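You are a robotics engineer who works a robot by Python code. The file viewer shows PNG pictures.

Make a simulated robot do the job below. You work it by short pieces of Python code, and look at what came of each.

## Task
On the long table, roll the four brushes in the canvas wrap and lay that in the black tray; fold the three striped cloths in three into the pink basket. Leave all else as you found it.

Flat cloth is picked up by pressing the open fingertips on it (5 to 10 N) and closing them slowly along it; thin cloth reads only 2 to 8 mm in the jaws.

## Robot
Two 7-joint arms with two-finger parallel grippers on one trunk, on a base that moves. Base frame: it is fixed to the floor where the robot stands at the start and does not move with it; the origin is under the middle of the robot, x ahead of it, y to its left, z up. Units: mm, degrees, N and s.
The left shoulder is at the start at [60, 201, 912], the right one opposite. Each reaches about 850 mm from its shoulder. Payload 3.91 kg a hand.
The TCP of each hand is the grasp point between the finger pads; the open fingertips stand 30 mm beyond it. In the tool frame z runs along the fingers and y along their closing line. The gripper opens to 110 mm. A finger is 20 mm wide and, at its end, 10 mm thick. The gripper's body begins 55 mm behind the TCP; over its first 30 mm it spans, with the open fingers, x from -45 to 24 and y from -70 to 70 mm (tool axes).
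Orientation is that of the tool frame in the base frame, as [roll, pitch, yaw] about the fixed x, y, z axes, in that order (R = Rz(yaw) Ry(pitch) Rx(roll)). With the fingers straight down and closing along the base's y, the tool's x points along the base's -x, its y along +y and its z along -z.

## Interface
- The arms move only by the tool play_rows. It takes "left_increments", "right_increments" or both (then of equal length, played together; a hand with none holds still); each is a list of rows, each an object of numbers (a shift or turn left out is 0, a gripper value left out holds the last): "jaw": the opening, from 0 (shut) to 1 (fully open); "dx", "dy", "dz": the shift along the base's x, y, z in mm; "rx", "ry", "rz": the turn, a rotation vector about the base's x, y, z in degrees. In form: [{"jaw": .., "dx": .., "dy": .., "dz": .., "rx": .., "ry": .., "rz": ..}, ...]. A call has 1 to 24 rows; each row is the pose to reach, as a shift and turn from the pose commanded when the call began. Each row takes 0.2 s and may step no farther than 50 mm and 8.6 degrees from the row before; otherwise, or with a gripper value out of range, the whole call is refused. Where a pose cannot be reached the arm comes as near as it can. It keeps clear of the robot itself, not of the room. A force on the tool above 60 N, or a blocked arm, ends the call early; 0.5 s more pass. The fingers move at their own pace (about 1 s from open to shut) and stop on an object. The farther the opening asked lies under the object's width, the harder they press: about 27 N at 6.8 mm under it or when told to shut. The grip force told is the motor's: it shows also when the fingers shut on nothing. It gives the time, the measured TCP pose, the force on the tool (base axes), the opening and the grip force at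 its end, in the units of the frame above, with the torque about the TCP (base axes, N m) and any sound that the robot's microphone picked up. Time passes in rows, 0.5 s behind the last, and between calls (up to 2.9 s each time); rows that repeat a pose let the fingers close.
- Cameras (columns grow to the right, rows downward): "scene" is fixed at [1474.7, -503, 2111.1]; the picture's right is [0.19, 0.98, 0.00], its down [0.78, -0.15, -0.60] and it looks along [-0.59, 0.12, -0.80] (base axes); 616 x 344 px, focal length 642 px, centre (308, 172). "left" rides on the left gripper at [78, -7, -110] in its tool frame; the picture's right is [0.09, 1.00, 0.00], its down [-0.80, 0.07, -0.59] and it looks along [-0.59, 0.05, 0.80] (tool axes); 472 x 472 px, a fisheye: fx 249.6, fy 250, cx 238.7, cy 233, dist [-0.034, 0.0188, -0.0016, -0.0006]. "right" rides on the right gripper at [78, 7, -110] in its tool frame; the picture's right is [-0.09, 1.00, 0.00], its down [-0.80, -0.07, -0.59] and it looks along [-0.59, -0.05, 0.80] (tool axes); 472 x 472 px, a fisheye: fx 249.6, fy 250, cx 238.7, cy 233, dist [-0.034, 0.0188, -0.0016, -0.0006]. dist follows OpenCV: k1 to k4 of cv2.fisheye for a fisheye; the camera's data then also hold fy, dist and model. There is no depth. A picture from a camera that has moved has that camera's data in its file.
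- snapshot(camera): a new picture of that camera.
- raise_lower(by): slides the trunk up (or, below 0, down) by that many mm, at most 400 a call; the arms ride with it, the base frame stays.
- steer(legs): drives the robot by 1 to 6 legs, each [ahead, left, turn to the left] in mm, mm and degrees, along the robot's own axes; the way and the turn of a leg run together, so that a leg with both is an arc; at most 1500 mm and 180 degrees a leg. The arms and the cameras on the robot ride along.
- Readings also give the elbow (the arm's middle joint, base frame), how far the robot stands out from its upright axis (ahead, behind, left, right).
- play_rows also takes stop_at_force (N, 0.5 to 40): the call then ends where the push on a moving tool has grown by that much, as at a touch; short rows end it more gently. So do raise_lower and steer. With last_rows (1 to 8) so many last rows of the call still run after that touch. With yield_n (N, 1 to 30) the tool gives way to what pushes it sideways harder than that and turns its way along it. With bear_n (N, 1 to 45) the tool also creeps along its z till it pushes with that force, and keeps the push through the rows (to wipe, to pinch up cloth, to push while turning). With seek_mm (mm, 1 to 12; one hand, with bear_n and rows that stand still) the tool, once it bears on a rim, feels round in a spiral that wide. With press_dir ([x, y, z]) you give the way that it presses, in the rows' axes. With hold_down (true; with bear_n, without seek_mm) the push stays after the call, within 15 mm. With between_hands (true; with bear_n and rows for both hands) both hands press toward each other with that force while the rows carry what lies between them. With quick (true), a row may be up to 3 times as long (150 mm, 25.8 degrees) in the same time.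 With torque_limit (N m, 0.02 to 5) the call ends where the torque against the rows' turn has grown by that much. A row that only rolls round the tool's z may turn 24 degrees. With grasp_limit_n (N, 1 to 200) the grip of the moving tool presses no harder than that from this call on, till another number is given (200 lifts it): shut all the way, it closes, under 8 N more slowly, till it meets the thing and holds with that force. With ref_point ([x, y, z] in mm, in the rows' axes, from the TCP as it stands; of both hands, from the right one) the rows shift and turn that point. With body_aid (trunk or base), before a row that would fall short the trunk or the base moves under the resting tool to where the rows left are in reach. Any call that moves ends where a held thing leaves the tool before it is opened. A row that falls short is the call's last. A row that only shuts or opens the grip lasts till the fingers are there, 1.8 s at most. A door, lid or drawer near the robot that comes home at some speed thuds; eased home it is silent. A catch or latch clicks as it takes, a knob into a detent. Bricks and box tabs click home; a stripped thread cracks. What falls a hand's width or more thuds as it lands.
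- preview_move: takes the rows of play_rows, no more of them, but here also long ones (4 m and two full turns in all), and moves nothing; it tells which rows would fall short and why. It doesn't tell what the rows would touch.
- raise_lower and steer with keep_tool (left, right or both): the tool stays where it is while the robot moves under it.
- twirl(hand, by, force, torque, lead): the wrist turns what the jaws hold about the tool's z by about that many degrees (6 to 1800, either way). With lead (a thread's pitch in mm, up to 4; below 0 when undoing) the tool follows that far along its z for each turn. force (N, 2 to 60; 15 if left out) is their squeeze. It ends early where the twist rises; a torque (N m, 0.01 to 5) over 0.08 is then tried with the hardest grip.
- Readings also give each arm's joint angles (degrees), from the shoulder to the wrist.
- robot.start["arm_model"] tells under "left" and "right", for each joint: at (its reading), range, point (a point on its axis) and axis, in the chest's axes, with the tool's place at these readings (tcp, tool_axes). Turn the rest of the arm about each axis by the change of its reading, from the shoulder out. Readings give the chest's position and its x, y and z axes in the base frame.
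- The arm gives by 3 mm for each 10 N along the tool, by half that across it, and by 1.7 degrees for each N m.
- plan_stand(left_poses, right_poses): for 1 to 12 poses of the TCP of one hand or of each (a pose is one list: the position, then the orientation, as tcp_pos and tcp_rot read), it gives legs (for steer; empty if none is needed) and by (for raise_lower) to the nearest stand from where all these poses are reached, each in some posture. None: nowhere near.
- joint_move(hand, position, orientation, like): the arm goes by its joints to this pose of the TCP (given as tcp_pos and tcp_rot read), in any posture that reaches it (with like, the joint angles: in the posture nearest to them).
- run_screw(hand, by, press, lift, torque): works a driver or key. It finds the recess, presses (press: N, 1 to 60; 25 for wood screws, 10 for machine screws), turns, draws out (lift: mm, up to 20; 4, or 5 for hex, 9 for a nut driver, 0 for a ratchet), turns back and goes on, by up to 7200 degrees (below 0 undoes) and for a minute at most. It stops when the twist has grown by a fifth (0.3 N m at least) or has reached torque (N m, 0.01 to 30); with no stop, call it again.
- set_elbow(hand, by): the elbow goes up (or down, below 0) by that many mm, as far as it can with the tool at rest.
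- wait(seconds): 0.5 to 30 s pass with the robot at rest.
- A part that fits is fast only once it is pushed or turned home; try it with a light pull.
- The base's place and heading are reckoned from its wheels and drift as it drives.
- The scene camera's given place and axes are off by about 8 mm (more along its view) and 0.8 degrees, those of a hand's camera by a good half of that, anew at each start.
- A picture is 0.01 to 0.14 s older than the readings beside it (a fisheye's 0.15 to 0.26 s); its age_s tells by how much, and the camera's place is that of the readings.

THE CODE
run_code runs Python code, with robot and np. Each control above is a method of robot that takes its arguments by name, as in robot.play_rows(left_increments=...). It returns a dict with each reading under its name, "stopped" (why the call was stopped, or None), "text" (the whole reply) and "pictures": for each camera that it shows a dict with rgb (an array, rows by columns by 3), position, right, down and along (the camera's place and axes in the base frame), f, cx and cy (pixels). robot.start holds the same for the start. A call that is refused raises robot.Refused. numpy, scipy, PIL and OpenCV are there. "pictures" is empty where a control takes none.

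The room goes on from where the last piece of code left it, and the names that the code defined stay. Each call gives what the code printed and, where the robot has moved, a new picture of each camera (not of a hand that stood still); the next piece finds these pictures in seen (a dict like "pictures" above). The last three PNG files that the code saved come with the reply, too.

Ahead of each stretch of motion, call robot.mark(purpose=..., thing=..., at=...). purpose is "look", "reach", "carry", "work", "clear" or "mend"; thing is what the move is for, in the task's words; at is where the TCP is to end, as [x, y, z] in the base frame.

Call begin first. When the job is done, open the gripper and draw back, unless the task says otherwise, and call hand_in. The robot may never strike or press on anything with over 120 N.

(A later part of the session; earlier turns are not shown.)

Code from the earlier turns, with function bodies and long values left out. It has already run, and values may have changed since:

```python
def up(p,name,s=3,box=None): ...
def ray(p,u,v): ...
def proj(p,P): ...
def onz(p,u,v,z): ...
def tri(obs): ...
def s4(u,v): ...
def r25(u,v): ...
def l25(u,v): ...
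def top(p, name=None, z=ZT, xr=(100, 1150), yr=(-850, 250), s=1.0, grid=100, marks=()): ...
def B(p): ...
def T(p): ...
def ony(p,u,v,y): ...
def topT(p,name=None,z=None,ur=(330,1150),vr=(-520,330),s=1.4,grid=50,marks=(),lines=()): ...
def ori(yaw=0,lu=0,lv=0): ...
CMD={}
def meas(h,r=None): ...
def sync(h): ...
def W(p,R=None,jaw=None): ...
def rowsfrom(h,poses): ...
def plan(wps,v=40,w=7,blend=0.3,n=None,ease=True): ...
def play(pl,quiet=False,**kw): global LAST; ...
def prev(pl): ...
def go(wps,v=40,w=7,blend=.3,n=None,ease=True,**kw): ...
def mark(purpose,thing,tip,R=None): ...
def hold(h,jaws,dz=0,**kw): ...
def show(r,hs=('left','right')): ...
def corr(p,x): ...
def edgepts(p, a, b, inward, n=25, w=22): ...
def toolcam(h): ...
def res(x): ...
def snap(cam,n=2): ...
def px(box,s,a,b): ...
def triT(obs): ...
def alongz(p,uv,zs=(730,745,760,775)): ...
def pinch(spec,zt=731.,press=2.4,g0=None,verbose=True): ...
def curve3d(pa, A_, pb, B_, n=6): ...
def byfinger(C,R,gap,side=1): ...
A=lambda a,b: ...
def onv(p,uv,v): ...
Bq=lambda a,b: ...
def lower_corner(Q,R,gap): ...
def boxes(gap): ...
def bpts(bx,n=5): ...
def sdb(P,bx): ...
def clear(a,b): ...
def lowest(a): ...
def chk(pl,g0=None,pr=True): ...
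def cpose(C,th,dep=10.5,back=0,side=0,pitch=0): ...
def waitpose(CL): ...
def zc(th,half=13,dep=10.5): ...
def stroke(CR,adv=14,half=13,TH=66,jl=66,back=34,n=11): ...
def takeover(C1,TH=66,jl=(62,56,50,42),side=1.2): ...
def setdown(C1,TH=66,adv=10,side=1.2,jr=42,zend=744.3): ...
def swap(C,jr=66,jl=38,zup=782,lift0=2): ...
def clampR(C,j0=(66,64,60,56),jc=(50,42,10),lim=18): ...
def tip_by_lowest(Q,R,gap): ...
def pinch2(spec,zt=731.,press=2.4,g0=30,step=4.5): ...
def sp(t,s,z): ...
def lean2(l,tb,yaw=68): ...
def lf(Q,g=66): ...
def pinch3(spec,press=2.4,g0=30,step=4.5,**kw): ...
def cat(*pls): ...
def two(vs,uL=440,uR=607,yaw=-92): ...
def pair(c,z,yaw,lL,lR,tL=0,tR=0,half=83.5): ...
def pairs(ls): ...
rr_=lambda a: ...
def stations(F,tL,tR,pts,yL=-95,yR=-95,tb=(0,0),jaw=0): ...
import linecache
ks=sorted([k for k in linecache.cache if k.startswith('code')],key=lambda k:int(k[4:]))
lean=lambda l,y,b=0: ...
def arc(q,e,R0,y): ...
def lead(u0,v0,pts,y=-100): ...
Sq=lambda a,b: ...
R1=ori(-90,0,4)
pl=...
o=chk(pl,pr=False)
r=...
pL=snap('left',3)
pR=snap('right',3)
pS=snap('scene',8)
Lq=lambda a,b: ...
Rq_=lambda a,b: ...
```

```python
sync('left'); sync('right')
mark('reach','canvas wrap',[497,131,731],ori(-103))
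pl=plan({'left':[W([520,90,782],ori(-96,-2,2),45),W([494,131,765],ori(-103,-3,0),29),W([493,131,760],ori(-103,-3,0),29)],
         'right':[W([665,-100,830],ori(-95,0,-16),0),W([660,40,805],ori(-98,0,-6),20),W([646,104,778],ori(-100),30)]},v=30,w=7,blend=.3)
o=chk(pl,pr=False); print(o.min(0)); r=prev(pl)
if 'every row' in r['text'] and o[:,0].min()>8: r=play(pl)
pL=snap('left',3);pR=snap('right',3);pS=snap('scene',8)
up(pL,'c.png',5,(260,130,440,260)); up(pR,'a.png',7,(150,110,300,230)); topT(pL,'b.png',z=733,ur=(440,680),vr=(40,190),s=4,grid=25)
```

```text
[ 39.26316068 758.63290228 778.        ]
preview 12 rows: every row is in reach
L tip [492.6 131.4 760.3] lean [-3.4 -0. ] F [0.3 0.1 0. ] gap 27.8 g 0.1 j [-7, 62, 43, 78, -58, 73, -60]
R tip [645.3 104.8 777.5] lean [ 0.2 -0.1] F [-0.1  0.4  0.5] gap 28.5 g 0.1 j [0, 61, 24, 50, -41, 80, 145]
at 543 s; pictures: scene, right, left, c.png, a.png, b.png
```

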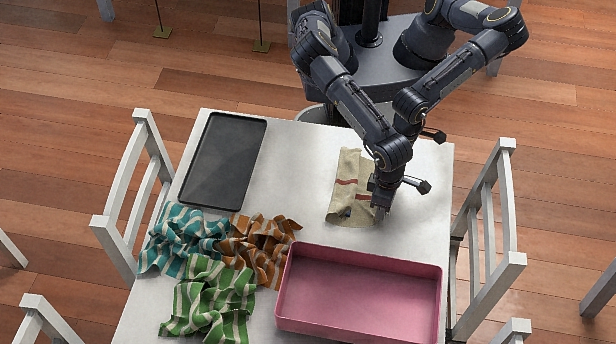

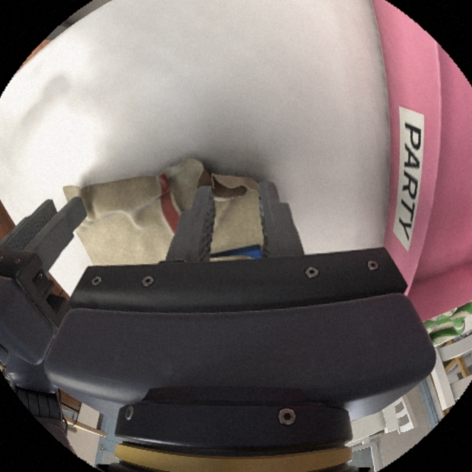

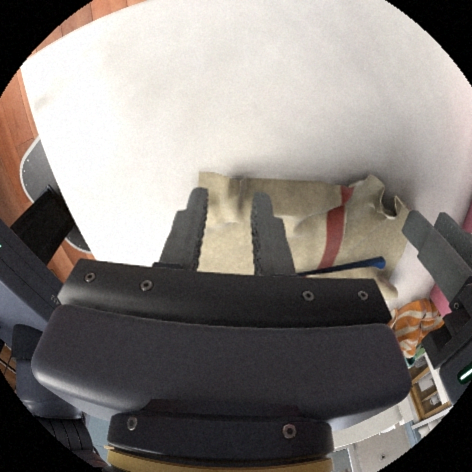

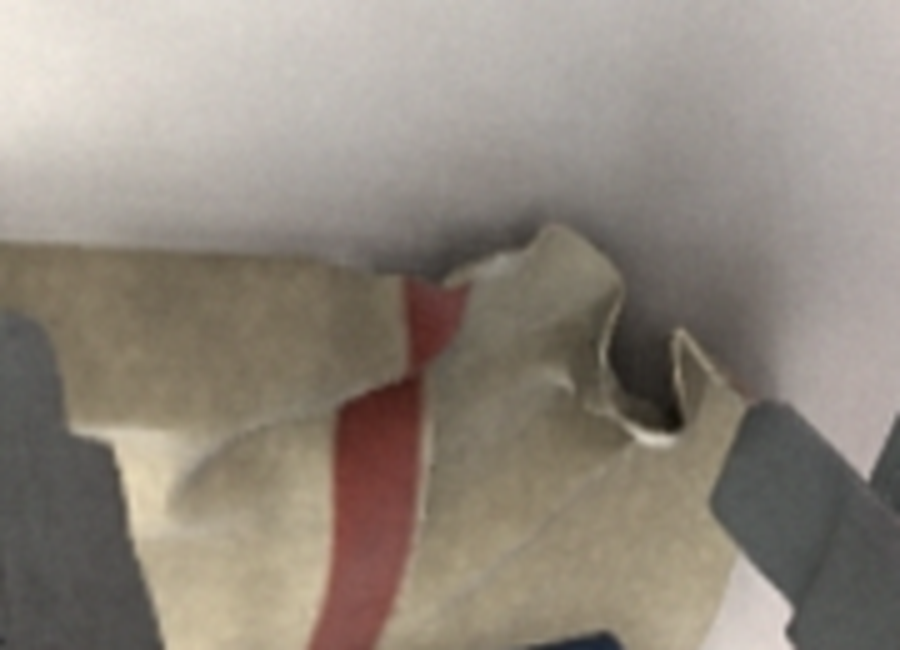

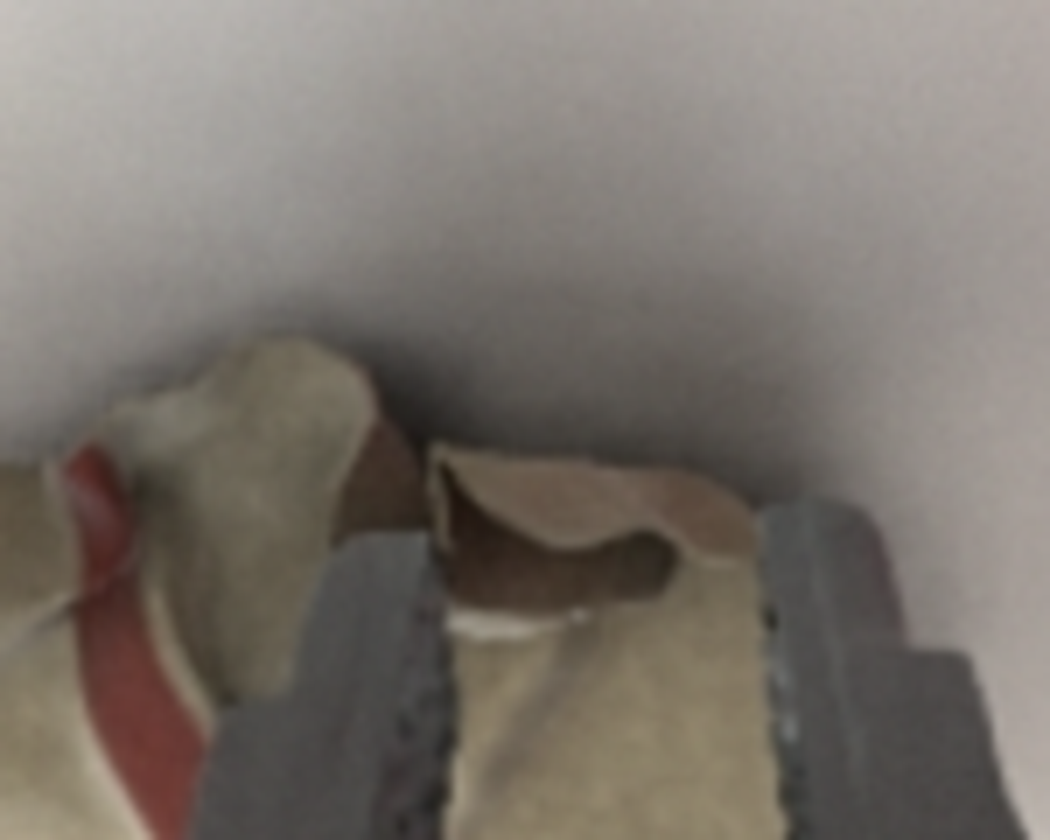

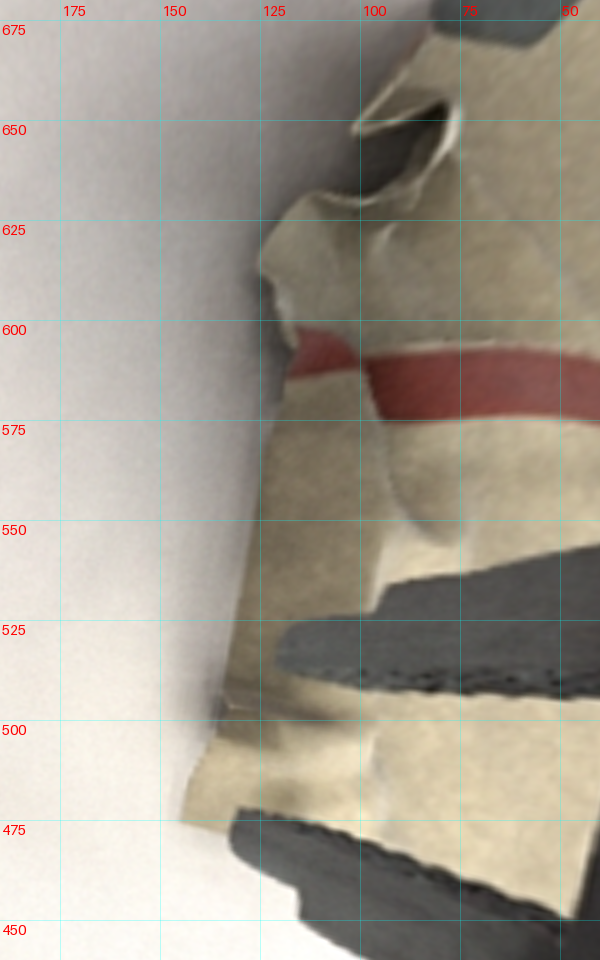

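```python
print(triT([(pL,px((260,130),5,682,330)),(pR,px((150,110),7,435,445))]))
sync('left'); sync('right')
aa=np.array([1.,0,0]); ee=np.array([0,1.,0])
RLa=ori(-104,-2,0); RRa=ori(-103)
pp=pinch3({'left':(511,129.5,731.4,RLa,1),'right':(634,117,733.5,RRa,0)},g0=30)
pp['right']=[(p,R,j) for p,R,j in pp['right']]
pa=plan({h:[W(pp[h][0][0]+[0,0,7+10*(h=='right')],pp[h][0][1],30)] for h in pp},v=14,w=6)
o=chk(cat(pa,pp),pr=False); print(o.min(0),o[:,0].round())
```

```text
(array([629.5, 115.5, 755.1]), [0.4, 0.4])
[  6.64240583 727.56105718 730.98      ] [36. 28. 23. 20. 20. 20. 20. 20. 18. 16. 14. 11.  7.]
at 543 s; pictures: none, as the robot has not moved
```

```python
pp=pinch3({'left':(499,132,731.4,RLa,0),'right':(633,118,734,RRa,0)},g0=30)
pa=plan({h:[W(pp[h][0][0]+[0,0,7+10*(h=='right')],pp[h][0][1],30)] for h in pp},v=14,w=6)
o=chk(cat(pa,pp),pr=False); print(o.min(0))
r=play(cat(pa,pp),grasp_limit_n=200)
if min(r['left_finger_gap'],r['right_finger_gap'])>1.3:
    F=np.array([0,28,731.])
    ptsL=[(90,22,-3),(60,52,-10),(19,67,-18),(-22,60,-28),(-50,39,-36),(-66,23,-41)]
    ptsR=[(80,22,-3),(54,48,-10),(17,60,-18),(-20,54,-28),(-46,37,-36),(-61,24,-41)]
    w={'left':[],'right':[]}
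    for i in range(6):
        f=min(1,(i+1)/5)
        s,z,l=ptsL[i]; w['left'].append(W(F+[499-16*f,s,z],lean(l,-104+16*f,2+f),0))
        s,z,l=ptsR[i]; w['right'].append(W(F+[633-8*f,s,z],lean(l,-103+13*f,0),0))
    pl=plan(w,v=15,w=6,blend=.2); r=prev(pl); o=chk(pl,pr=False); print(o.min(0))
    if 'every row' in r['text'] and o[:,0].min()>5:
        mark('work','canvas wrap',pl['left'][-1][0],pl['left'][-1][1]); r=play(pl)
pL=snap('left',2);pR=snap('right',2);pS=snap('scene',5)
up(pR,'a.png',3,(10,60,340,280)); up(pL,'c.png',3,(130,60,460,280)); up(pS,'s.png',6,(270,110,420,240))
```

```text
[ 16.20394547 728.06899966 731.48      ]
L tip [498.5 131.5 731.4] lean [-2.   0.3] F [-0.6 -1.2  6.1] gap 7.0 g 15.0 j [-7, 66, 41, 76, -59, 72, -62]
R tip [633.  117.4 731.7] lean [ 0.2 -0. ] F [-0.1 -0.1  0.3] gap 2.2 g 3.8 j [1, 64, 24, 54, -43, 74, 151]
preview 16 rows: every row is in reach
[ 16.78966278 735.14483365 737.4766372 ]
L tip [483.  -38.7 753.5] lean [ -2.7 -40.8] F [ 2.3 -0.2 -0.8] gap 7.0 g 15.9 j [-54, 94, 24, 27, -66, 109, -42]
R tip [625.3 -33.1 756. ] lean [ -0.3 -41.3] F [ 0.  -0.3  0.1] gap 2.2 g 3.7 j [51, 52, 52, 81, -21, 53, 104]
at 556 s; pictures: scene, right, left, a.png, c.png, s.png
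```

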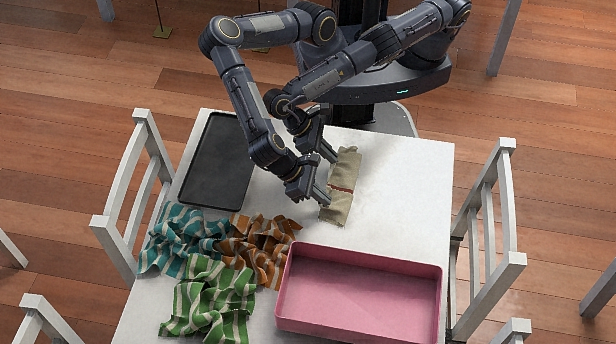

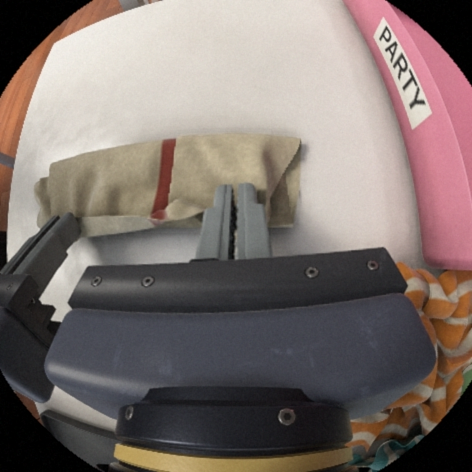

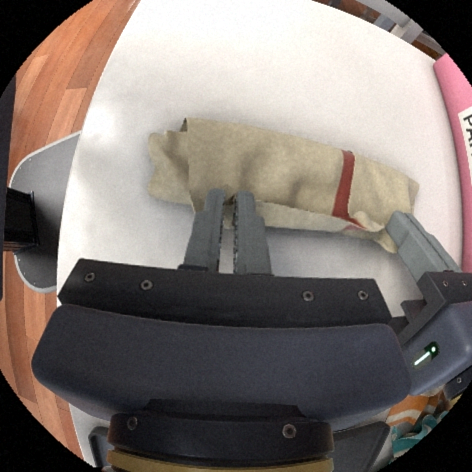

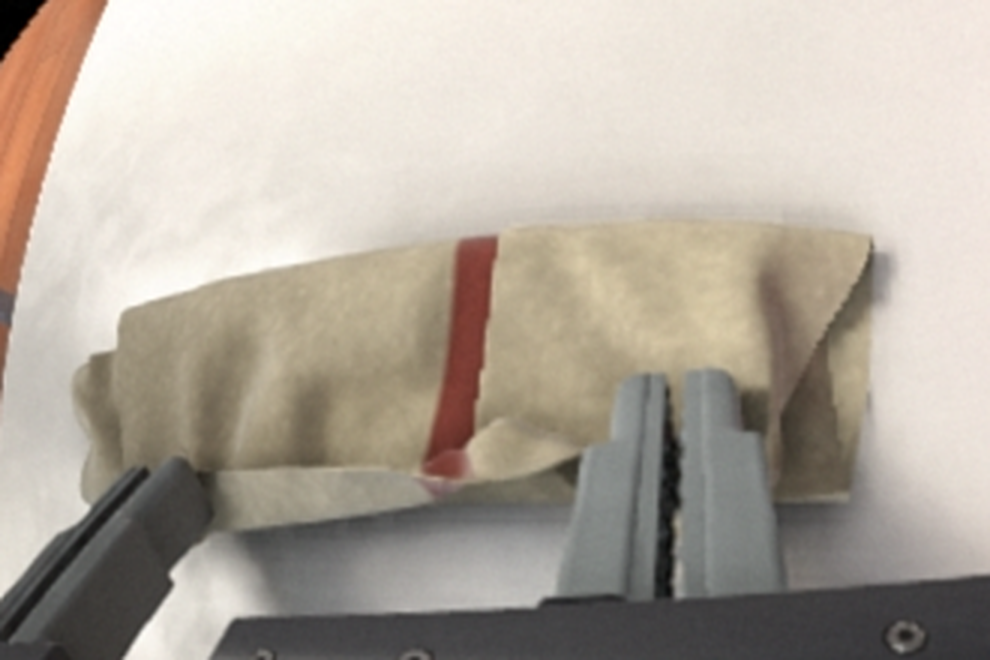

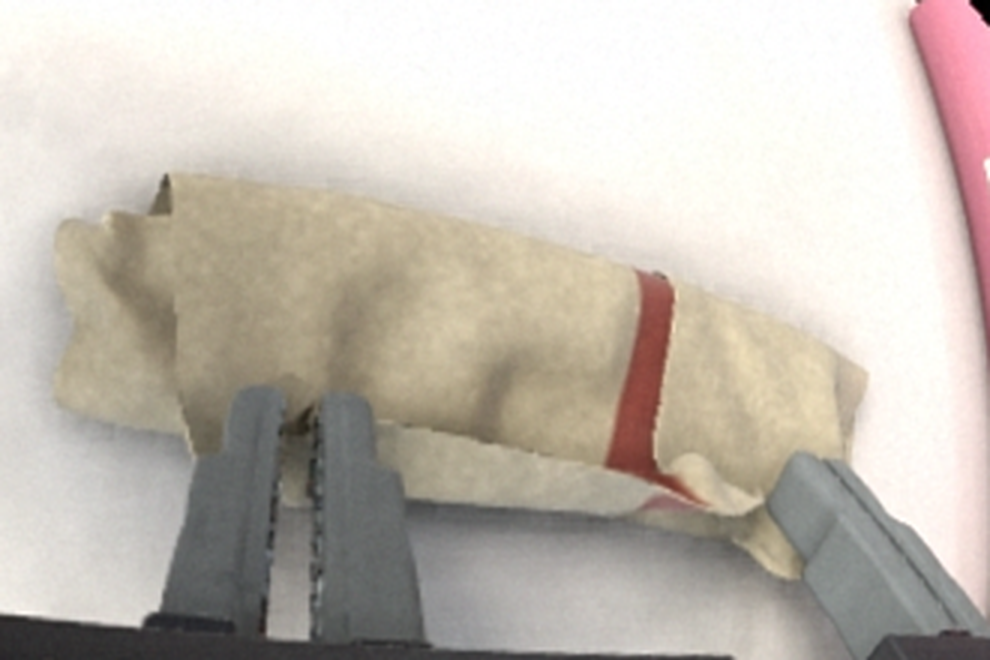

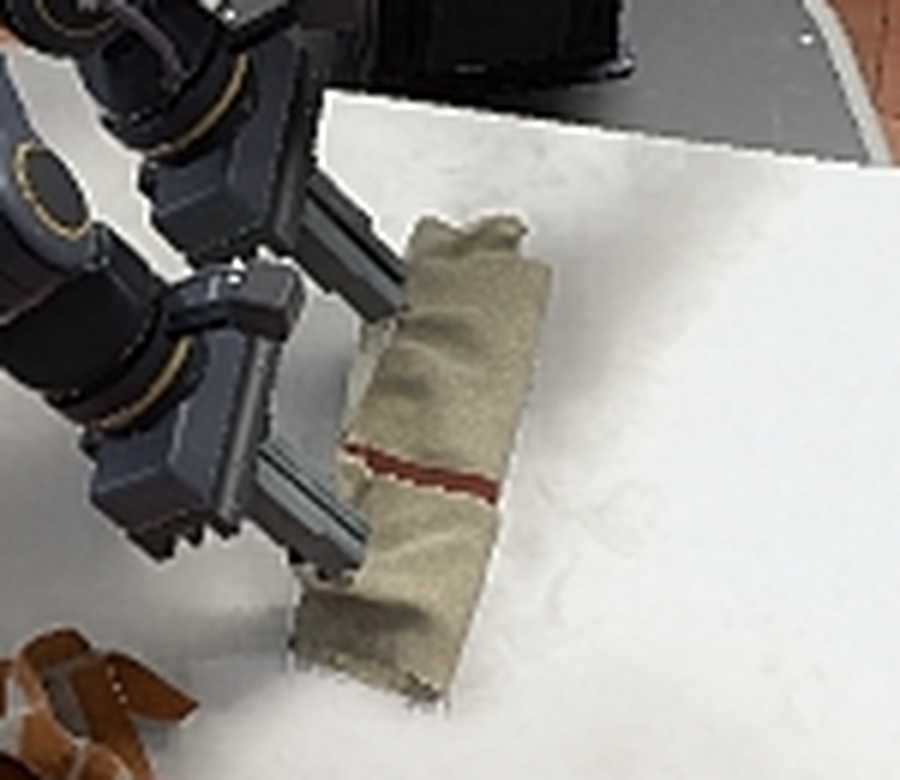

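```python
sync('left'); sync('right')
(pL0,RL0),(pR0,RR0)=CMD['left'],CMD['right']
mark('clear','canvas wrap',pR0+[0,0,45],RR0)
r=play({'left':[(pL0+[0,-1,-1],RL0,20)],'right':[(pR0+[0,-1,-1],RR0,20)]},quiet=True)
pl=plan({'left':[W(pL0+[-2,-12,16],lean(-38,-88,3),20),W(pL0+[0,-6,44],lean(-24,-89,2),10),W([482,-15,804],lean(-8,-90),0)],
         'right':[W(pR0+[2,-14,16],RR0,20),W(pR0+[4,-10,44],lean(-24,-90),10),W([630,-20,804],lean(-8,-90),0)]},v=18,w=7,blend=.25)
o=chk(pl,pr=False); print(o.min(0),len(pl['left'])); r=prev(pl)
if 'every row' in r['text'] and o[:,0].min()>4: r=play(pl)
pL=snap('left',3);pR=snap('right',3);pS=snap('scene',6)
up(pR,'a.png',3.6,(20,80,310,260)); up(pL,'c.png',3.6,(150,80,440,260)); up(pS,'s.png',6,(270,110,420,240))
```

```text
[ 25.26319936 751.83998762 755.42858292] 8
preview 8 rows: every row is in reach
L tip [481.3 -15.  804.5] lean [-0.2 -8.1] F [ 0.7 -0.2 -0.4] gap 0.0 g 20.6 j [-33, 71, 40, 57, -55, 89, -39]
R tip [629.9 -20.9 804. ] lean [ 0.3 -7.8] F [ 0.1 -0.5  0.3] gap 0.0 g 21.2 j [23, 44, 35, 72, -39, 72, 127]
at 559 s; pictures: scene, right, left, a.png, c.png, s.png
```

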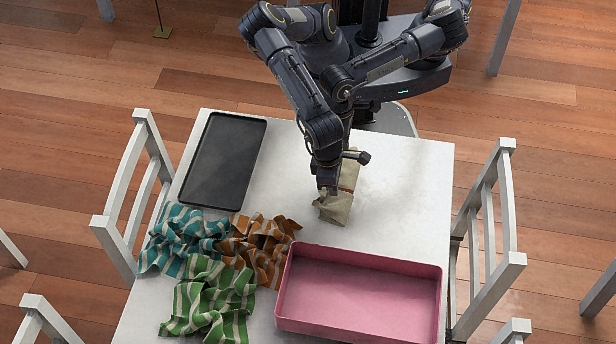

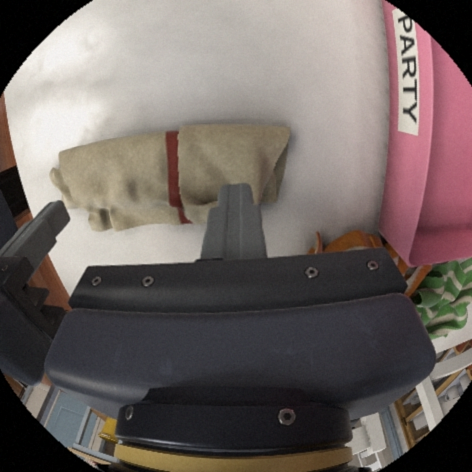

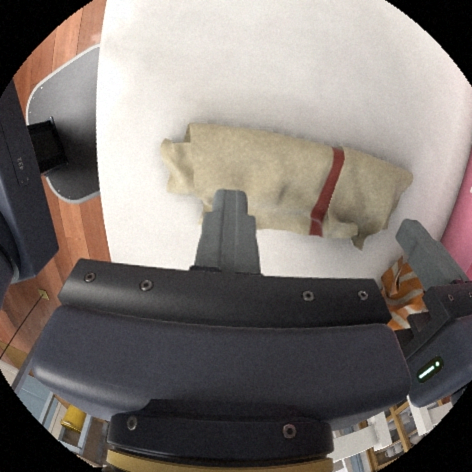

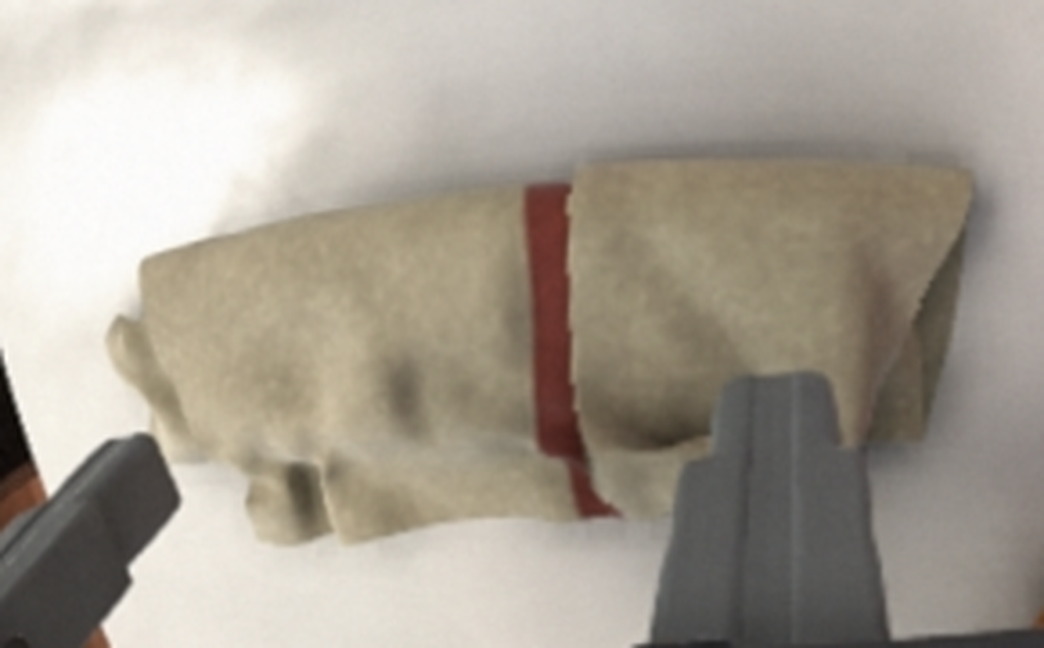

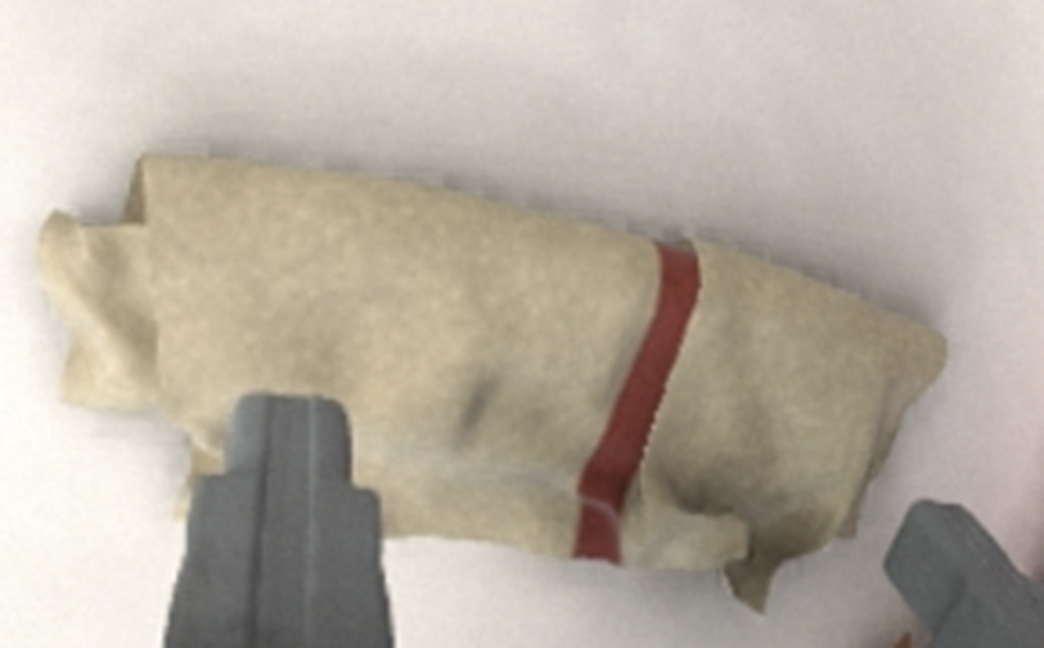

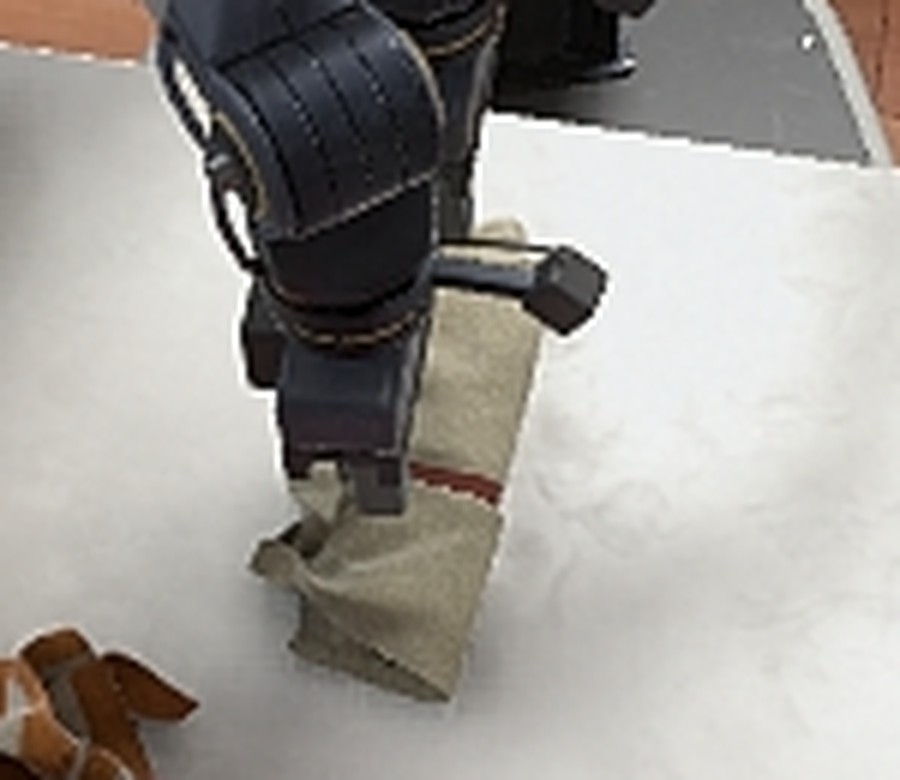

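```python
Lq=lambda a,b:(pL,px((150,80),3.6,a,b)); Rq_=lambda a,b:(pR,px((20,80),3.6,a,b)); Sq=lambda a,b:(pS,px((270,110),6,a,b))
for n,o in dict(left1=[Lq(655,243),Rq_(525,186)],tab1=[Lq(574,557),Rq_(580,518)],tab2=[Lq(620,563),Rq_(620,517)],kink=[Lq(580,495),Rq_(540,452)],nearleft=[Lq(143,155),Rq_(141,262)],nearright=[Lq(63,400),Rq_(168,460)],neartab=[Lq(176,516),Rq_(258,537)],farright=[Rq_(922,440),Sq(291,645)],farleft=[Rq_(973,172),Sq(450,698)],fartab=[Lq(764,610),Sq(250,567)]).items(): print(n,triT(o))
topT(pR,'b.png',z=745,ur=(400,700),vr=(-90,80),s=3,grid=25)
topT(pL,'c.png',z=745,ur=(400,700),vr=(-90,80),s=3,grid=25)
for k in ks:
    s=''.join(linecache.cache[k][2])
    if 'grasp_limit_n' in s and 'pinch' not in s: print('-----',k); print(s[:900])
```

```text
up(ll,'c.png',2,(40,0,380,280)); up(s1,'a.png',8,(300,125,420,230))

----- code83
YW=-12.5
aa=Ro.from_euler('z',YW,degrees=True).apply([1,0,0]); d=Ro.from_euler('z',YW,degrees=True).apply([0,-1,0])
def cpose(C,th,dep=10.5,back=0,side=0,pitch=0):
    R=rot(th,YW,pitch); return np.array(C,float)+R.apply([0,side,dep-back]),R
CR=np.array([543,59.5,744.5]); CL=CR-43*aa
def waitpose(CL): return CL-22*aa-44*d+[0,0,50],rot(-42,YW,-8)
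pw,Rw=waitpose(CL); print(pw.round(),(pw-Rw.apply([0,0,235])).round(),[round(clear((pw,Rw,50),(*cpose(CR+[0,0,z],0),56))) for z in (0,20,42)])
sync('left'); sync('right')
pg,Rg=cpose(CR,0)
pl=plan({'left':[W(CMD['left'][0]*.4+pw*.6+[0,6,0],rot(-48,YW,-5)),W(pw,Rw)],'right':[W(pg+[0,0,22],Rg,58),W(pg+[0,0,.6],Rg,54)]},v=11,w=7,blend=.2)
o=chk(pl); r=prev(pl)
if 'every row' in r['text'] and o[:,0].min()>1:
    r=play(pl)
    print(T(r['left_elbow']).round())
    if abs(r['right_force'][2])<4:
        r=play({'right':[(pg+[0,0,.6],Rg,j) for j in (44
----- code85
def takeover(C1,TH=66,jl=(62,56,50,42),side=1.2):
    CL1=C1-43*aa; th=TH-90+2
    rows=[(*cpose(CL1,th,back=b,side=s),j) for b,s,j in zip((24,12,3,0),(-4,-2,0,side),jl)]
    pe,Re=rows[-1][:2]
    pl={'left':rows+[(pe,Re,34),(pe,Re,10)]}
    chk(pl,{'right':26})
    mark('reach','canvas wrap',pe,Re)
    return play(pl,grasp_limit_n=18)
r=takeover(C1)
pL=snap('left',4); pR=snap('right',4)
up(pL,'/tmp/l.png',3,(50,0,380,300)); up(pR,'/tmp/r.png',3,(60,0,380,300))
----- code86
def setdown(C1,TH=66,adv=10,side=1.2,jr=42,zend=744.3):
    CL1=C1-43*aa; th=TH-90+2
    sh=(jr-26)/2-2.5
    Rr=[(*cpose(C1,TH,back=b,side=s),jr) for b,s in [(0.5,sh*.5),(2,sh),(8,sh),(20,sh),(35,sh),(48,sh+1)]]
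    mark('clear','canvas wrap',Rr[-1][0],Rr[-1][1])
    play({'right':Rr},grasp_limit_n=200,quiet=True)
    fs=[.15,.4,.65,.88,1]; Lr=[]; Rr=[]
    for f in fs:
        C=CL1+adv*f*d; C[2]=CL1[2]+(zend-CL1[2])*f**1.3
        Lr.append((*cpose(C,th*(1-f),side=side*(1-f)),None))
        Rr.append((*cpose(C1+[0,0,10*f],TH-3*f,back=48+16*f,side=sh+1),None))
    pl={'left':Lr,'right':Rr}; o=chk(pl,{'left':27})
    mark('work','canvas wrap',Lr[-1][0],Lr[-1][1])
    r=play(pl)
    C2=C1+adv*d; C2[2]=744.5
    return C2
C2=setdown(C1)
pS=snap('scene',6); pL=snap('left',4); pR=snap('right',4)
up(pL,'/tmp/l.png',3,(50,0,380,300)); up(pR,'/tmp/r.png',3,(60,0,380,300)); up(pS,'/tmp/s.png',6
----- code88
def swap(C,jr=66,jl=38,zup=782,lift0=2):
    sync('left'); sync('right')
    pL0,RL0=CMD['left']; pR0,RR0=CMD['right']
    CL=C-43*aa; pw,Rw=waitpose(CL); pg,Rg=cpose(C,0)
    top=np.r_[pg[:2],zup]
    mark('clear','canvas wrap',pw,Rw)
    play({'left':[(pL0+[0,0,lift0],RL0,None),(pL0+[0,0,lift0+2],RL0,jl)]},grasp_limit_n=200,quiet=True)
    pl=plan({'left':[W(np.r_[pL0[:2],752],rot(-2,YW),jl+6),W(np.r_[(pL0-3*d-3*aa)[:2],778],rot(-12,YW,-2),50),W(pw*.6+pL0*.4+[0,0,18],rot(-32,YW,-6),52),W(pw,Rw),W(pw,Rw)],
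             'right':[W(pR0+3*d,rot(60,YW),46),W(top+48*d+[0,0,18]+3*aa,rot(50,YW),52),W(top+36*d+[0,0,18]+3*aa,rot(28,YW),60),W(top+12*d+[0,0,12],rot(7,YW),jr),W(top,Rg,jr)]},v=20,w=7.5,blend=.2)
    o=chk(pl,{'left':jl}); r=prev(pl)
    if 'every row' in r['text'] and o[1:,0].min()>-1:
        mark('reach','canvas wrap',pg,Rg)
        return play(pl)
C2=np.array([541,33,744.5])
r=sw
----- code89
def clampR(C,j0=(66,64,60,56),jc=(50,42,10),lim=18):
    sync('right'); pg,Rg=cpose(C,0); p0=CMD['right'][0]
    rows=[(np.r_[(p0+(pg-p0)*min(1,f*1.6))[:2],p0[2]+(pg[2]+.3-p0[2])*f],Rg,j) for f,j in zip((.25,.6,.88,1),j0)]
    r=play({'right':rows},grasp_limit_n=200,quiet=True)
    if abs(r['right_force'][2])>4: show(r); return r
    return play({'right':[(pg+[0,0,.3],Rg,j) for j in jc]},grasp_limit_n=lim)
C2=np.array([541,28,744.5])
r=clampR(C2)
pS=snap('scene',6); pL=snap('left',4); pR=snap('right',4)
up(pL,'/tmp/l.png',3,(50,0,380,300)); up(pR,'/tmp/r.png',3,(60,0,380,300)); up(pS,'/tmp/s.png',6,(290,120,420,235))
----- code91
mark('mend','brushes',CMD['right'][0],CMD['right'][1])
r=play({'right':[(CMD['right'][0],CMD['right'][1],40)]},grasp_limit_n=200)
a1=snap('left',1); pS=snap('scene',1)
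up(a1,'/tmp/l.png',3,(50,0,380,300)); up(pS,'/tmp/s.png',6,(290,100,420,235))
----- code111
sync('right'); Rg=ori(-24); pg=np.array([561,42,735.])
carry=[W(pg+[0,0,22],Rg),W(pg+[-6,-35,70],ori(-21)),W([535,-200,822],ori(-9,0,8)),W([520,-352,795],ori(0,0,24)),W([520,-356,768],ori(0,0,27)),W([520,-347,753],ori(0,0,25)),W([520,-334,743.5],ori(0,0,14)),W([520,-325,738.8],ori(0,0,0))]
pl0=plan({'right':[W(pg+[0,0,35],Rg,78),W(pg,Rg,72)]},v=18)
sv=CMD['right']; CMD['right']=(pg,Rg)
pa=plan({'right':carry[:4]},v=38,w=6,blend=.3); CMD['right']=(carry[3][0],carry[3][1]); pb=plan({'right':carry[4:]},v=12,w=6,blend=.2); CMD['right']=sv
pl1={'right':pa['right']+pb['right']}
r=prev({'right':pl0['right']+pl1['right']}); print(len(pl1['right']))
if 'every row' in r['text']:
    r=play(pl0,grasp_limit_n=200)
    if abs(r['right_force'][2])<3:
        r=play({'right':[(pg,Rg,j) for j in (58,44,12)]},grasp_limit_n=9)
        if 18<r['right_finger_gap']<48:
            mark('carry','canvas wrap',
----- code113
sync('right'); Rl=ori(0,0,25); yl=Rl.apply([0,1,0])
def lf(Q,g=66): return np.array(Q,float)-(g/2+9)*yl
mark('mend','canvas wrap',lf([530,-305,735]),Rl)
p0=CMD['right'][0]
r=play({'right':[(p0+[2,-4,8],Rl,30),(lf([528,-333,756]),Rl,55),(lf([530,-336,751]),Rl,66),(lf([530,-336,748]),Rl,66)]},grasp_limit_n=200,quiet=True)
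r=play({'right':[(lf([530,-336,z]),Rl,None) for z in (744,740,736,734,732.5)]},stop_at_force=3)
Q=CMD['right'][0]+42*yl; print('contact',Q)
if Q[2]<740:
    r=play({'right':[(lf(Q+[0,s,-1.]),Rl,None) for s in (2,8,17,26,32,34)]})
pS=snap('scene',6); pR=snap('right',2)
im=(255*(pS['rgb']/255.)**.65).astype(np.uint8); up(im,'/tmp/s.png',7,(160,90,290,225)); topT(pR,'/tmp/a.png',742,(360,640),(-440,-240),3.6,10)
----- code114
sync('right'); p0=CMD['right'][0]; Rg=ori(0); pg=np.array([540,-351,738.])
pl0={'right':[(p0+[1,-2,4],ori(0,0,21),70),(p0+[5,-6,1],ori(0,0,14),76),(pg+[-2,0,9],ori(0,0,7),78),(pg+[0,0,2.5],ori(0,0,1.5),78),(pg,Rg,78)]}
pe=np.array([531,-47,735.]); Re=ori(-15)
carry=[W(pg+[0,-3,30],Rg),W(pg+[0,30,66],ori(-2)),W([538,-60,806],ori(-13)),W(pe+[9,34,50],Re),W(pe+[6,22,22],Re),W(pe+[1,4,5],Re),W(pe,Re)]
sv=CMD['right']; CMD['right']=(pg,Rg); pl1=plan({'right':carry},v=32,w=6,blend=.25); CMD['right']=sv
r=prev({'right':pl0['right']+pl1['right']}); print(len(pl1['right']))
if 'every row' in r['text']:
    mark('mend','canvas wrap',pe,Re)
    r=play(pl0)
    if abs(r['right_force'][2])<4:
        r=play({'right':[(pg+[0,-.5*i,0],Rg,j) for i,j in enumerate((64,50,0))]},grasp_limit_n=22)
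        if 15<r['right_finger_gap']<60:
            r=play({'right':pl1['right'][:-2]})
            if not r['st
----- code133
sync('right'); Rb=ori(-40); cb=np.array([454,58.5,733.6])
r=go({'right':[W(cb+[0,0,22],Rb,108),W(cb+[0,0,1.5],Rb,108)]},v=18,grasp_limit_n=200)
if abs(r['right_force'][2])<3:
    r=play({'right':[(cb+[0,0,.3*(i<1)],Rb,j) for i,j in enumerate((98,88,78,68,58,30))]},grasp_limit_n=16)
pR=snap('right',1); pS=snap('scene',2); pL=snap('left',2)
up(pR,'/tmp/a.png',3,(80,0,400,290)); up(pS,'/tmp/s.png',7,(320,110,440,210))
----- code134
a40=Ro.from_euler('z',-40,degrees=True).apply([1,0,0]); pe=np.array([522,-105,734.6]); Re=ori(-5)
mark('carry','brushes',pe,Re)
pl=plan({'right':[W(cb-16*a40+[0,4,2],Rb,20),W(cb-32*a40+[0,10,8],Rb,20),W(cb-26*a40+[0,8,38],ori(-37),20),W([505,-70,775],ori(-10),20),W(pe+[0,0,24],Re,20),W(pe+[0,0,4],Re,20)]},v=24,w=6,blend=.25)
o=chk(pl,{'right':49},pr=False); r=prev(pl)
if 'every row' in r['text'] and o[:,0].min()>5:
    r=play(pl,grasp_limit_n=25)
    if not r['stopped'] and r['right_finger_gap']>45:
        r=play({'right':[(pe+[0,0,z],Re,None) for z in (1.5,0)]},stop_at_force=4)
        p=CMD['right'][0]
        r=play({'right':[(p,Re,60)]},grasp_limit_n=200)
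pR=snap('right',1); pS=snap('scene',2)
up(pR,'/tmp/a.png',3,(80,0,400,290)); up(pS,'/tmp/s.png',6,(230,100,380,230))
at 559 s; pictures: b.png, c.png
```

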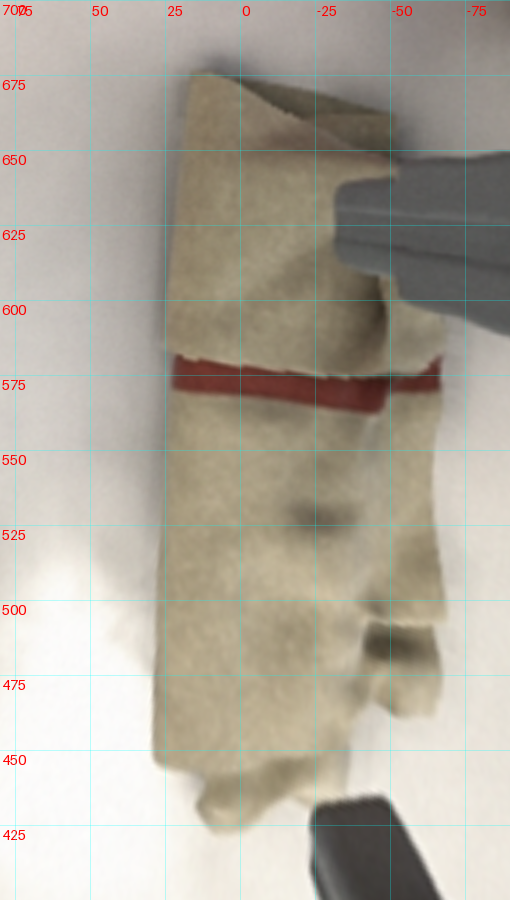

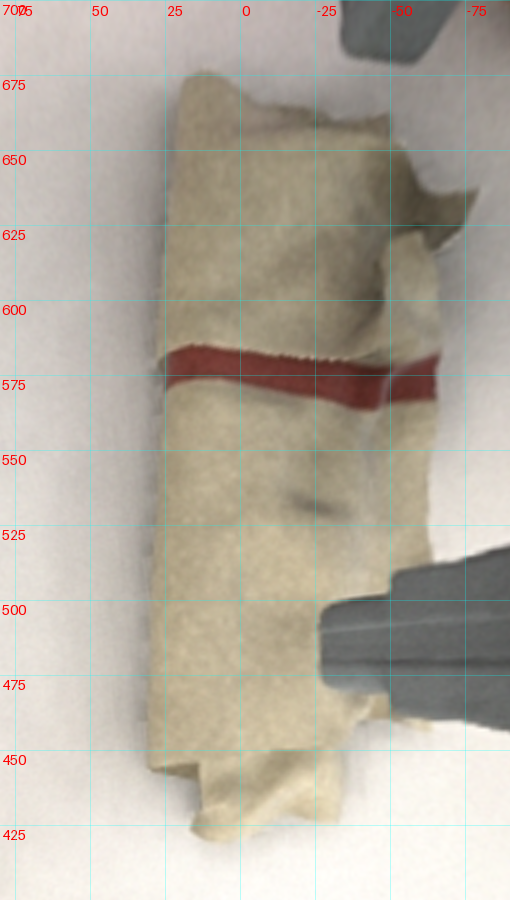

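```python
sync('left'); sync('right')
C=np.array([548,-8,0.]); Rc=ori(-3)
mark('reach','canvas wrap',C+[0,0,733],Rc)
pa=plan({'left':[W([450,80,830],ori(-75),0),W([405,160,850],ori(-50),0),W([385,190,860],ori(-35),0)],
         'right':[W([615,-20,808],ori(-78),10),W([580,-10,802],ori(-40),55),W(C+[0,0,775],Rc,78)]},v=36,w=8,blend=.3)
o=chk(pa,pr=False); print(o.min(0),len(pa['left'])); r=prev(pa)
if 'every row' in r['text'] and o[:,0].min()>4:
    r=play(pa,quiet=True)
    r=play(cat(plan({'right':[W(C+[0,0,734],Rc,78)]},v=15),{'right':[(C+[0,1,734],Rc,66),(C+[0,2.5,734],Rc,55)]}))
pL=snap('left',2);pR=snap('right',2);pS=snap('scene',6)
up(pR,'a.png',3,(90,0,390,280)); up(pS,'s.png',9,(285,130,385,235))
```

```text
[ 30.83118632 808.03637692 775.        ] 14
preview 14 rows: every row is in reach
L tip [385.8 190.8 860. ] lean [0.1 0.3] F [-0.  -0.2 -0.3] gap 0.0 g 20.1 j [-2, 36, 40, 95, -39, 75, -1]
R tip [547.4  -4.3 734.2] lean [ 0.2 -0. ] F [ 0.1 -0.8 -0.4] gap 53.1 g 0.2 j [27, 48, 44, 92, -57, 68, 63]
at 564 s; pictures: scene, right, left, a.png, s.png
```

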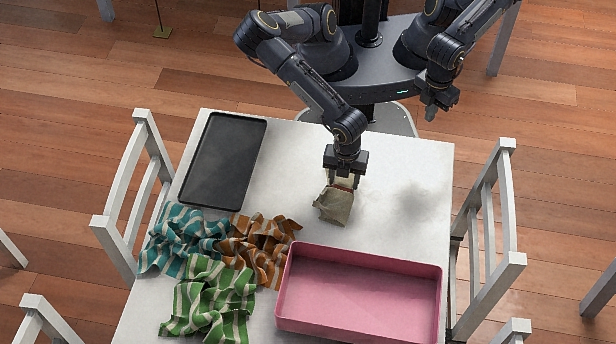

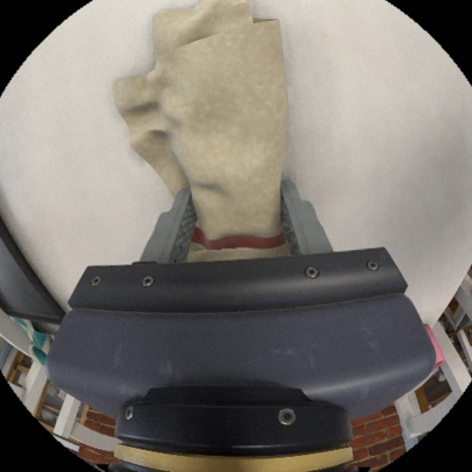

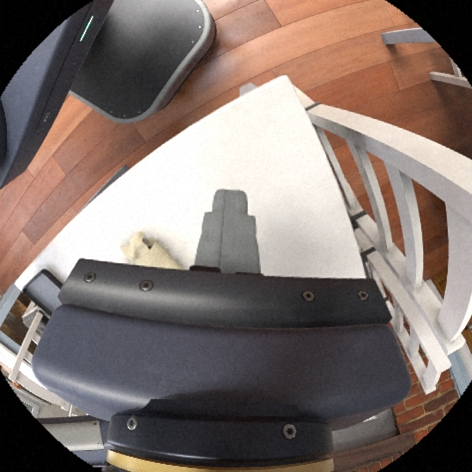

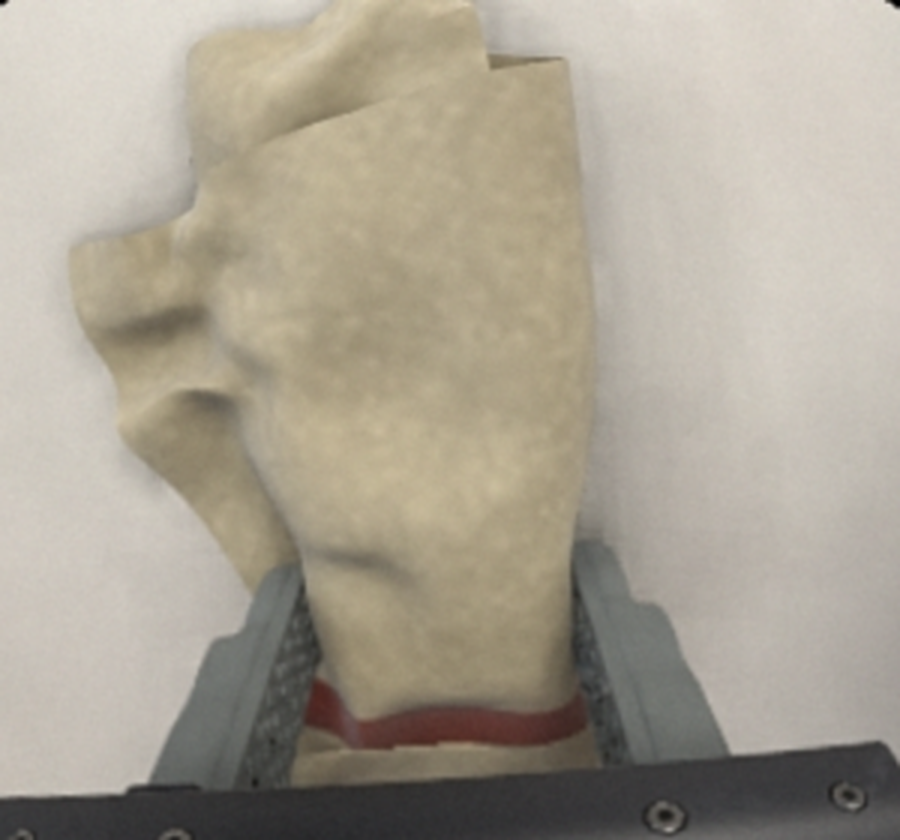

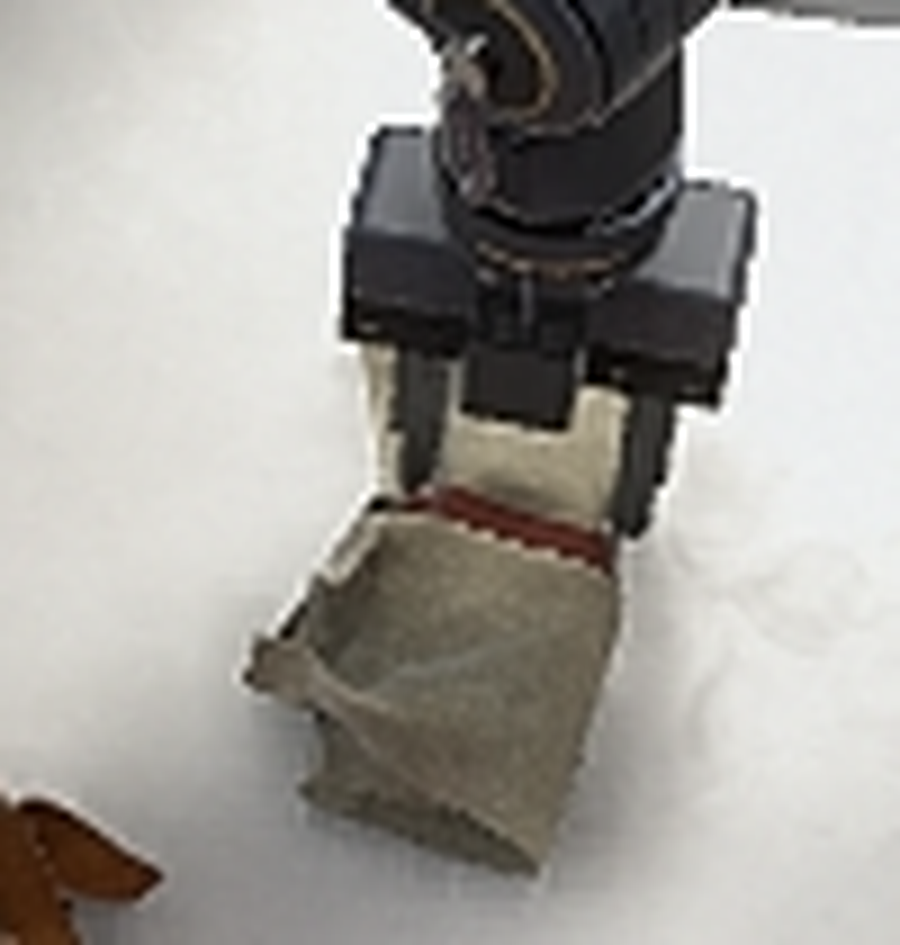

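```python
sync('right')
Cp=np.array([548,-4.3,747.])
r=play({'right':[(Cp+[0,0,-6],Rc,None),(Cp,Rc,None),(Cp,Rc,38),(Cp,Rc,24),(Cp,Rc,13),(Cp,Rc,0)]})
pR=snap('right',1); up(pR,'b.png',3,(90,0,390,280))
if r['right_finger_gap']<14:
    mark('carry','canvas wrap',[530,-335,770],ori(0))
    r=go({'right':[W(Cp+[0,0,38],Rc,0)]},v=8)
pL=snap('left',2);pR=snap('right',2);pS=snap('scene',6)
up(pR,'a.png',3,(90,0,390,280)); up(pS,'s.png',8,(280,115,395,235))
```

```text
L tip [385.8 190.8 860. ] lean [0.1 0.3] F [-0.  -0.2 -0.2] gap 0.0 g 20.4 j [-2, 36, 40, 95, -39, 76, -1]
R tip [547.9  -5.  746.8] lean [-0.4 -0.2] F [-0.1 -0.4 -0.4] gap 8.0 g 13.9 j [27, 46, 46, 92, -56, 69, 64]
L tip [385.8 190.8 860. ] lean [0.1 0.3] F [-0.2 -0.2 -0.1] gap 0.0 g 20.1 j [-2, 36, 40, 95, -39, 76, -1]
R tip [548.8  -4.8 785. ] lean [-0.4 -0.2] F [ 0.1 -0.1 -0.6] gap 8.0 g 13.7 j [26, 43, 47, 90, -53, 73, 61]
at 578 s; pictures: scene, right, b.png, a.png, s.png
```

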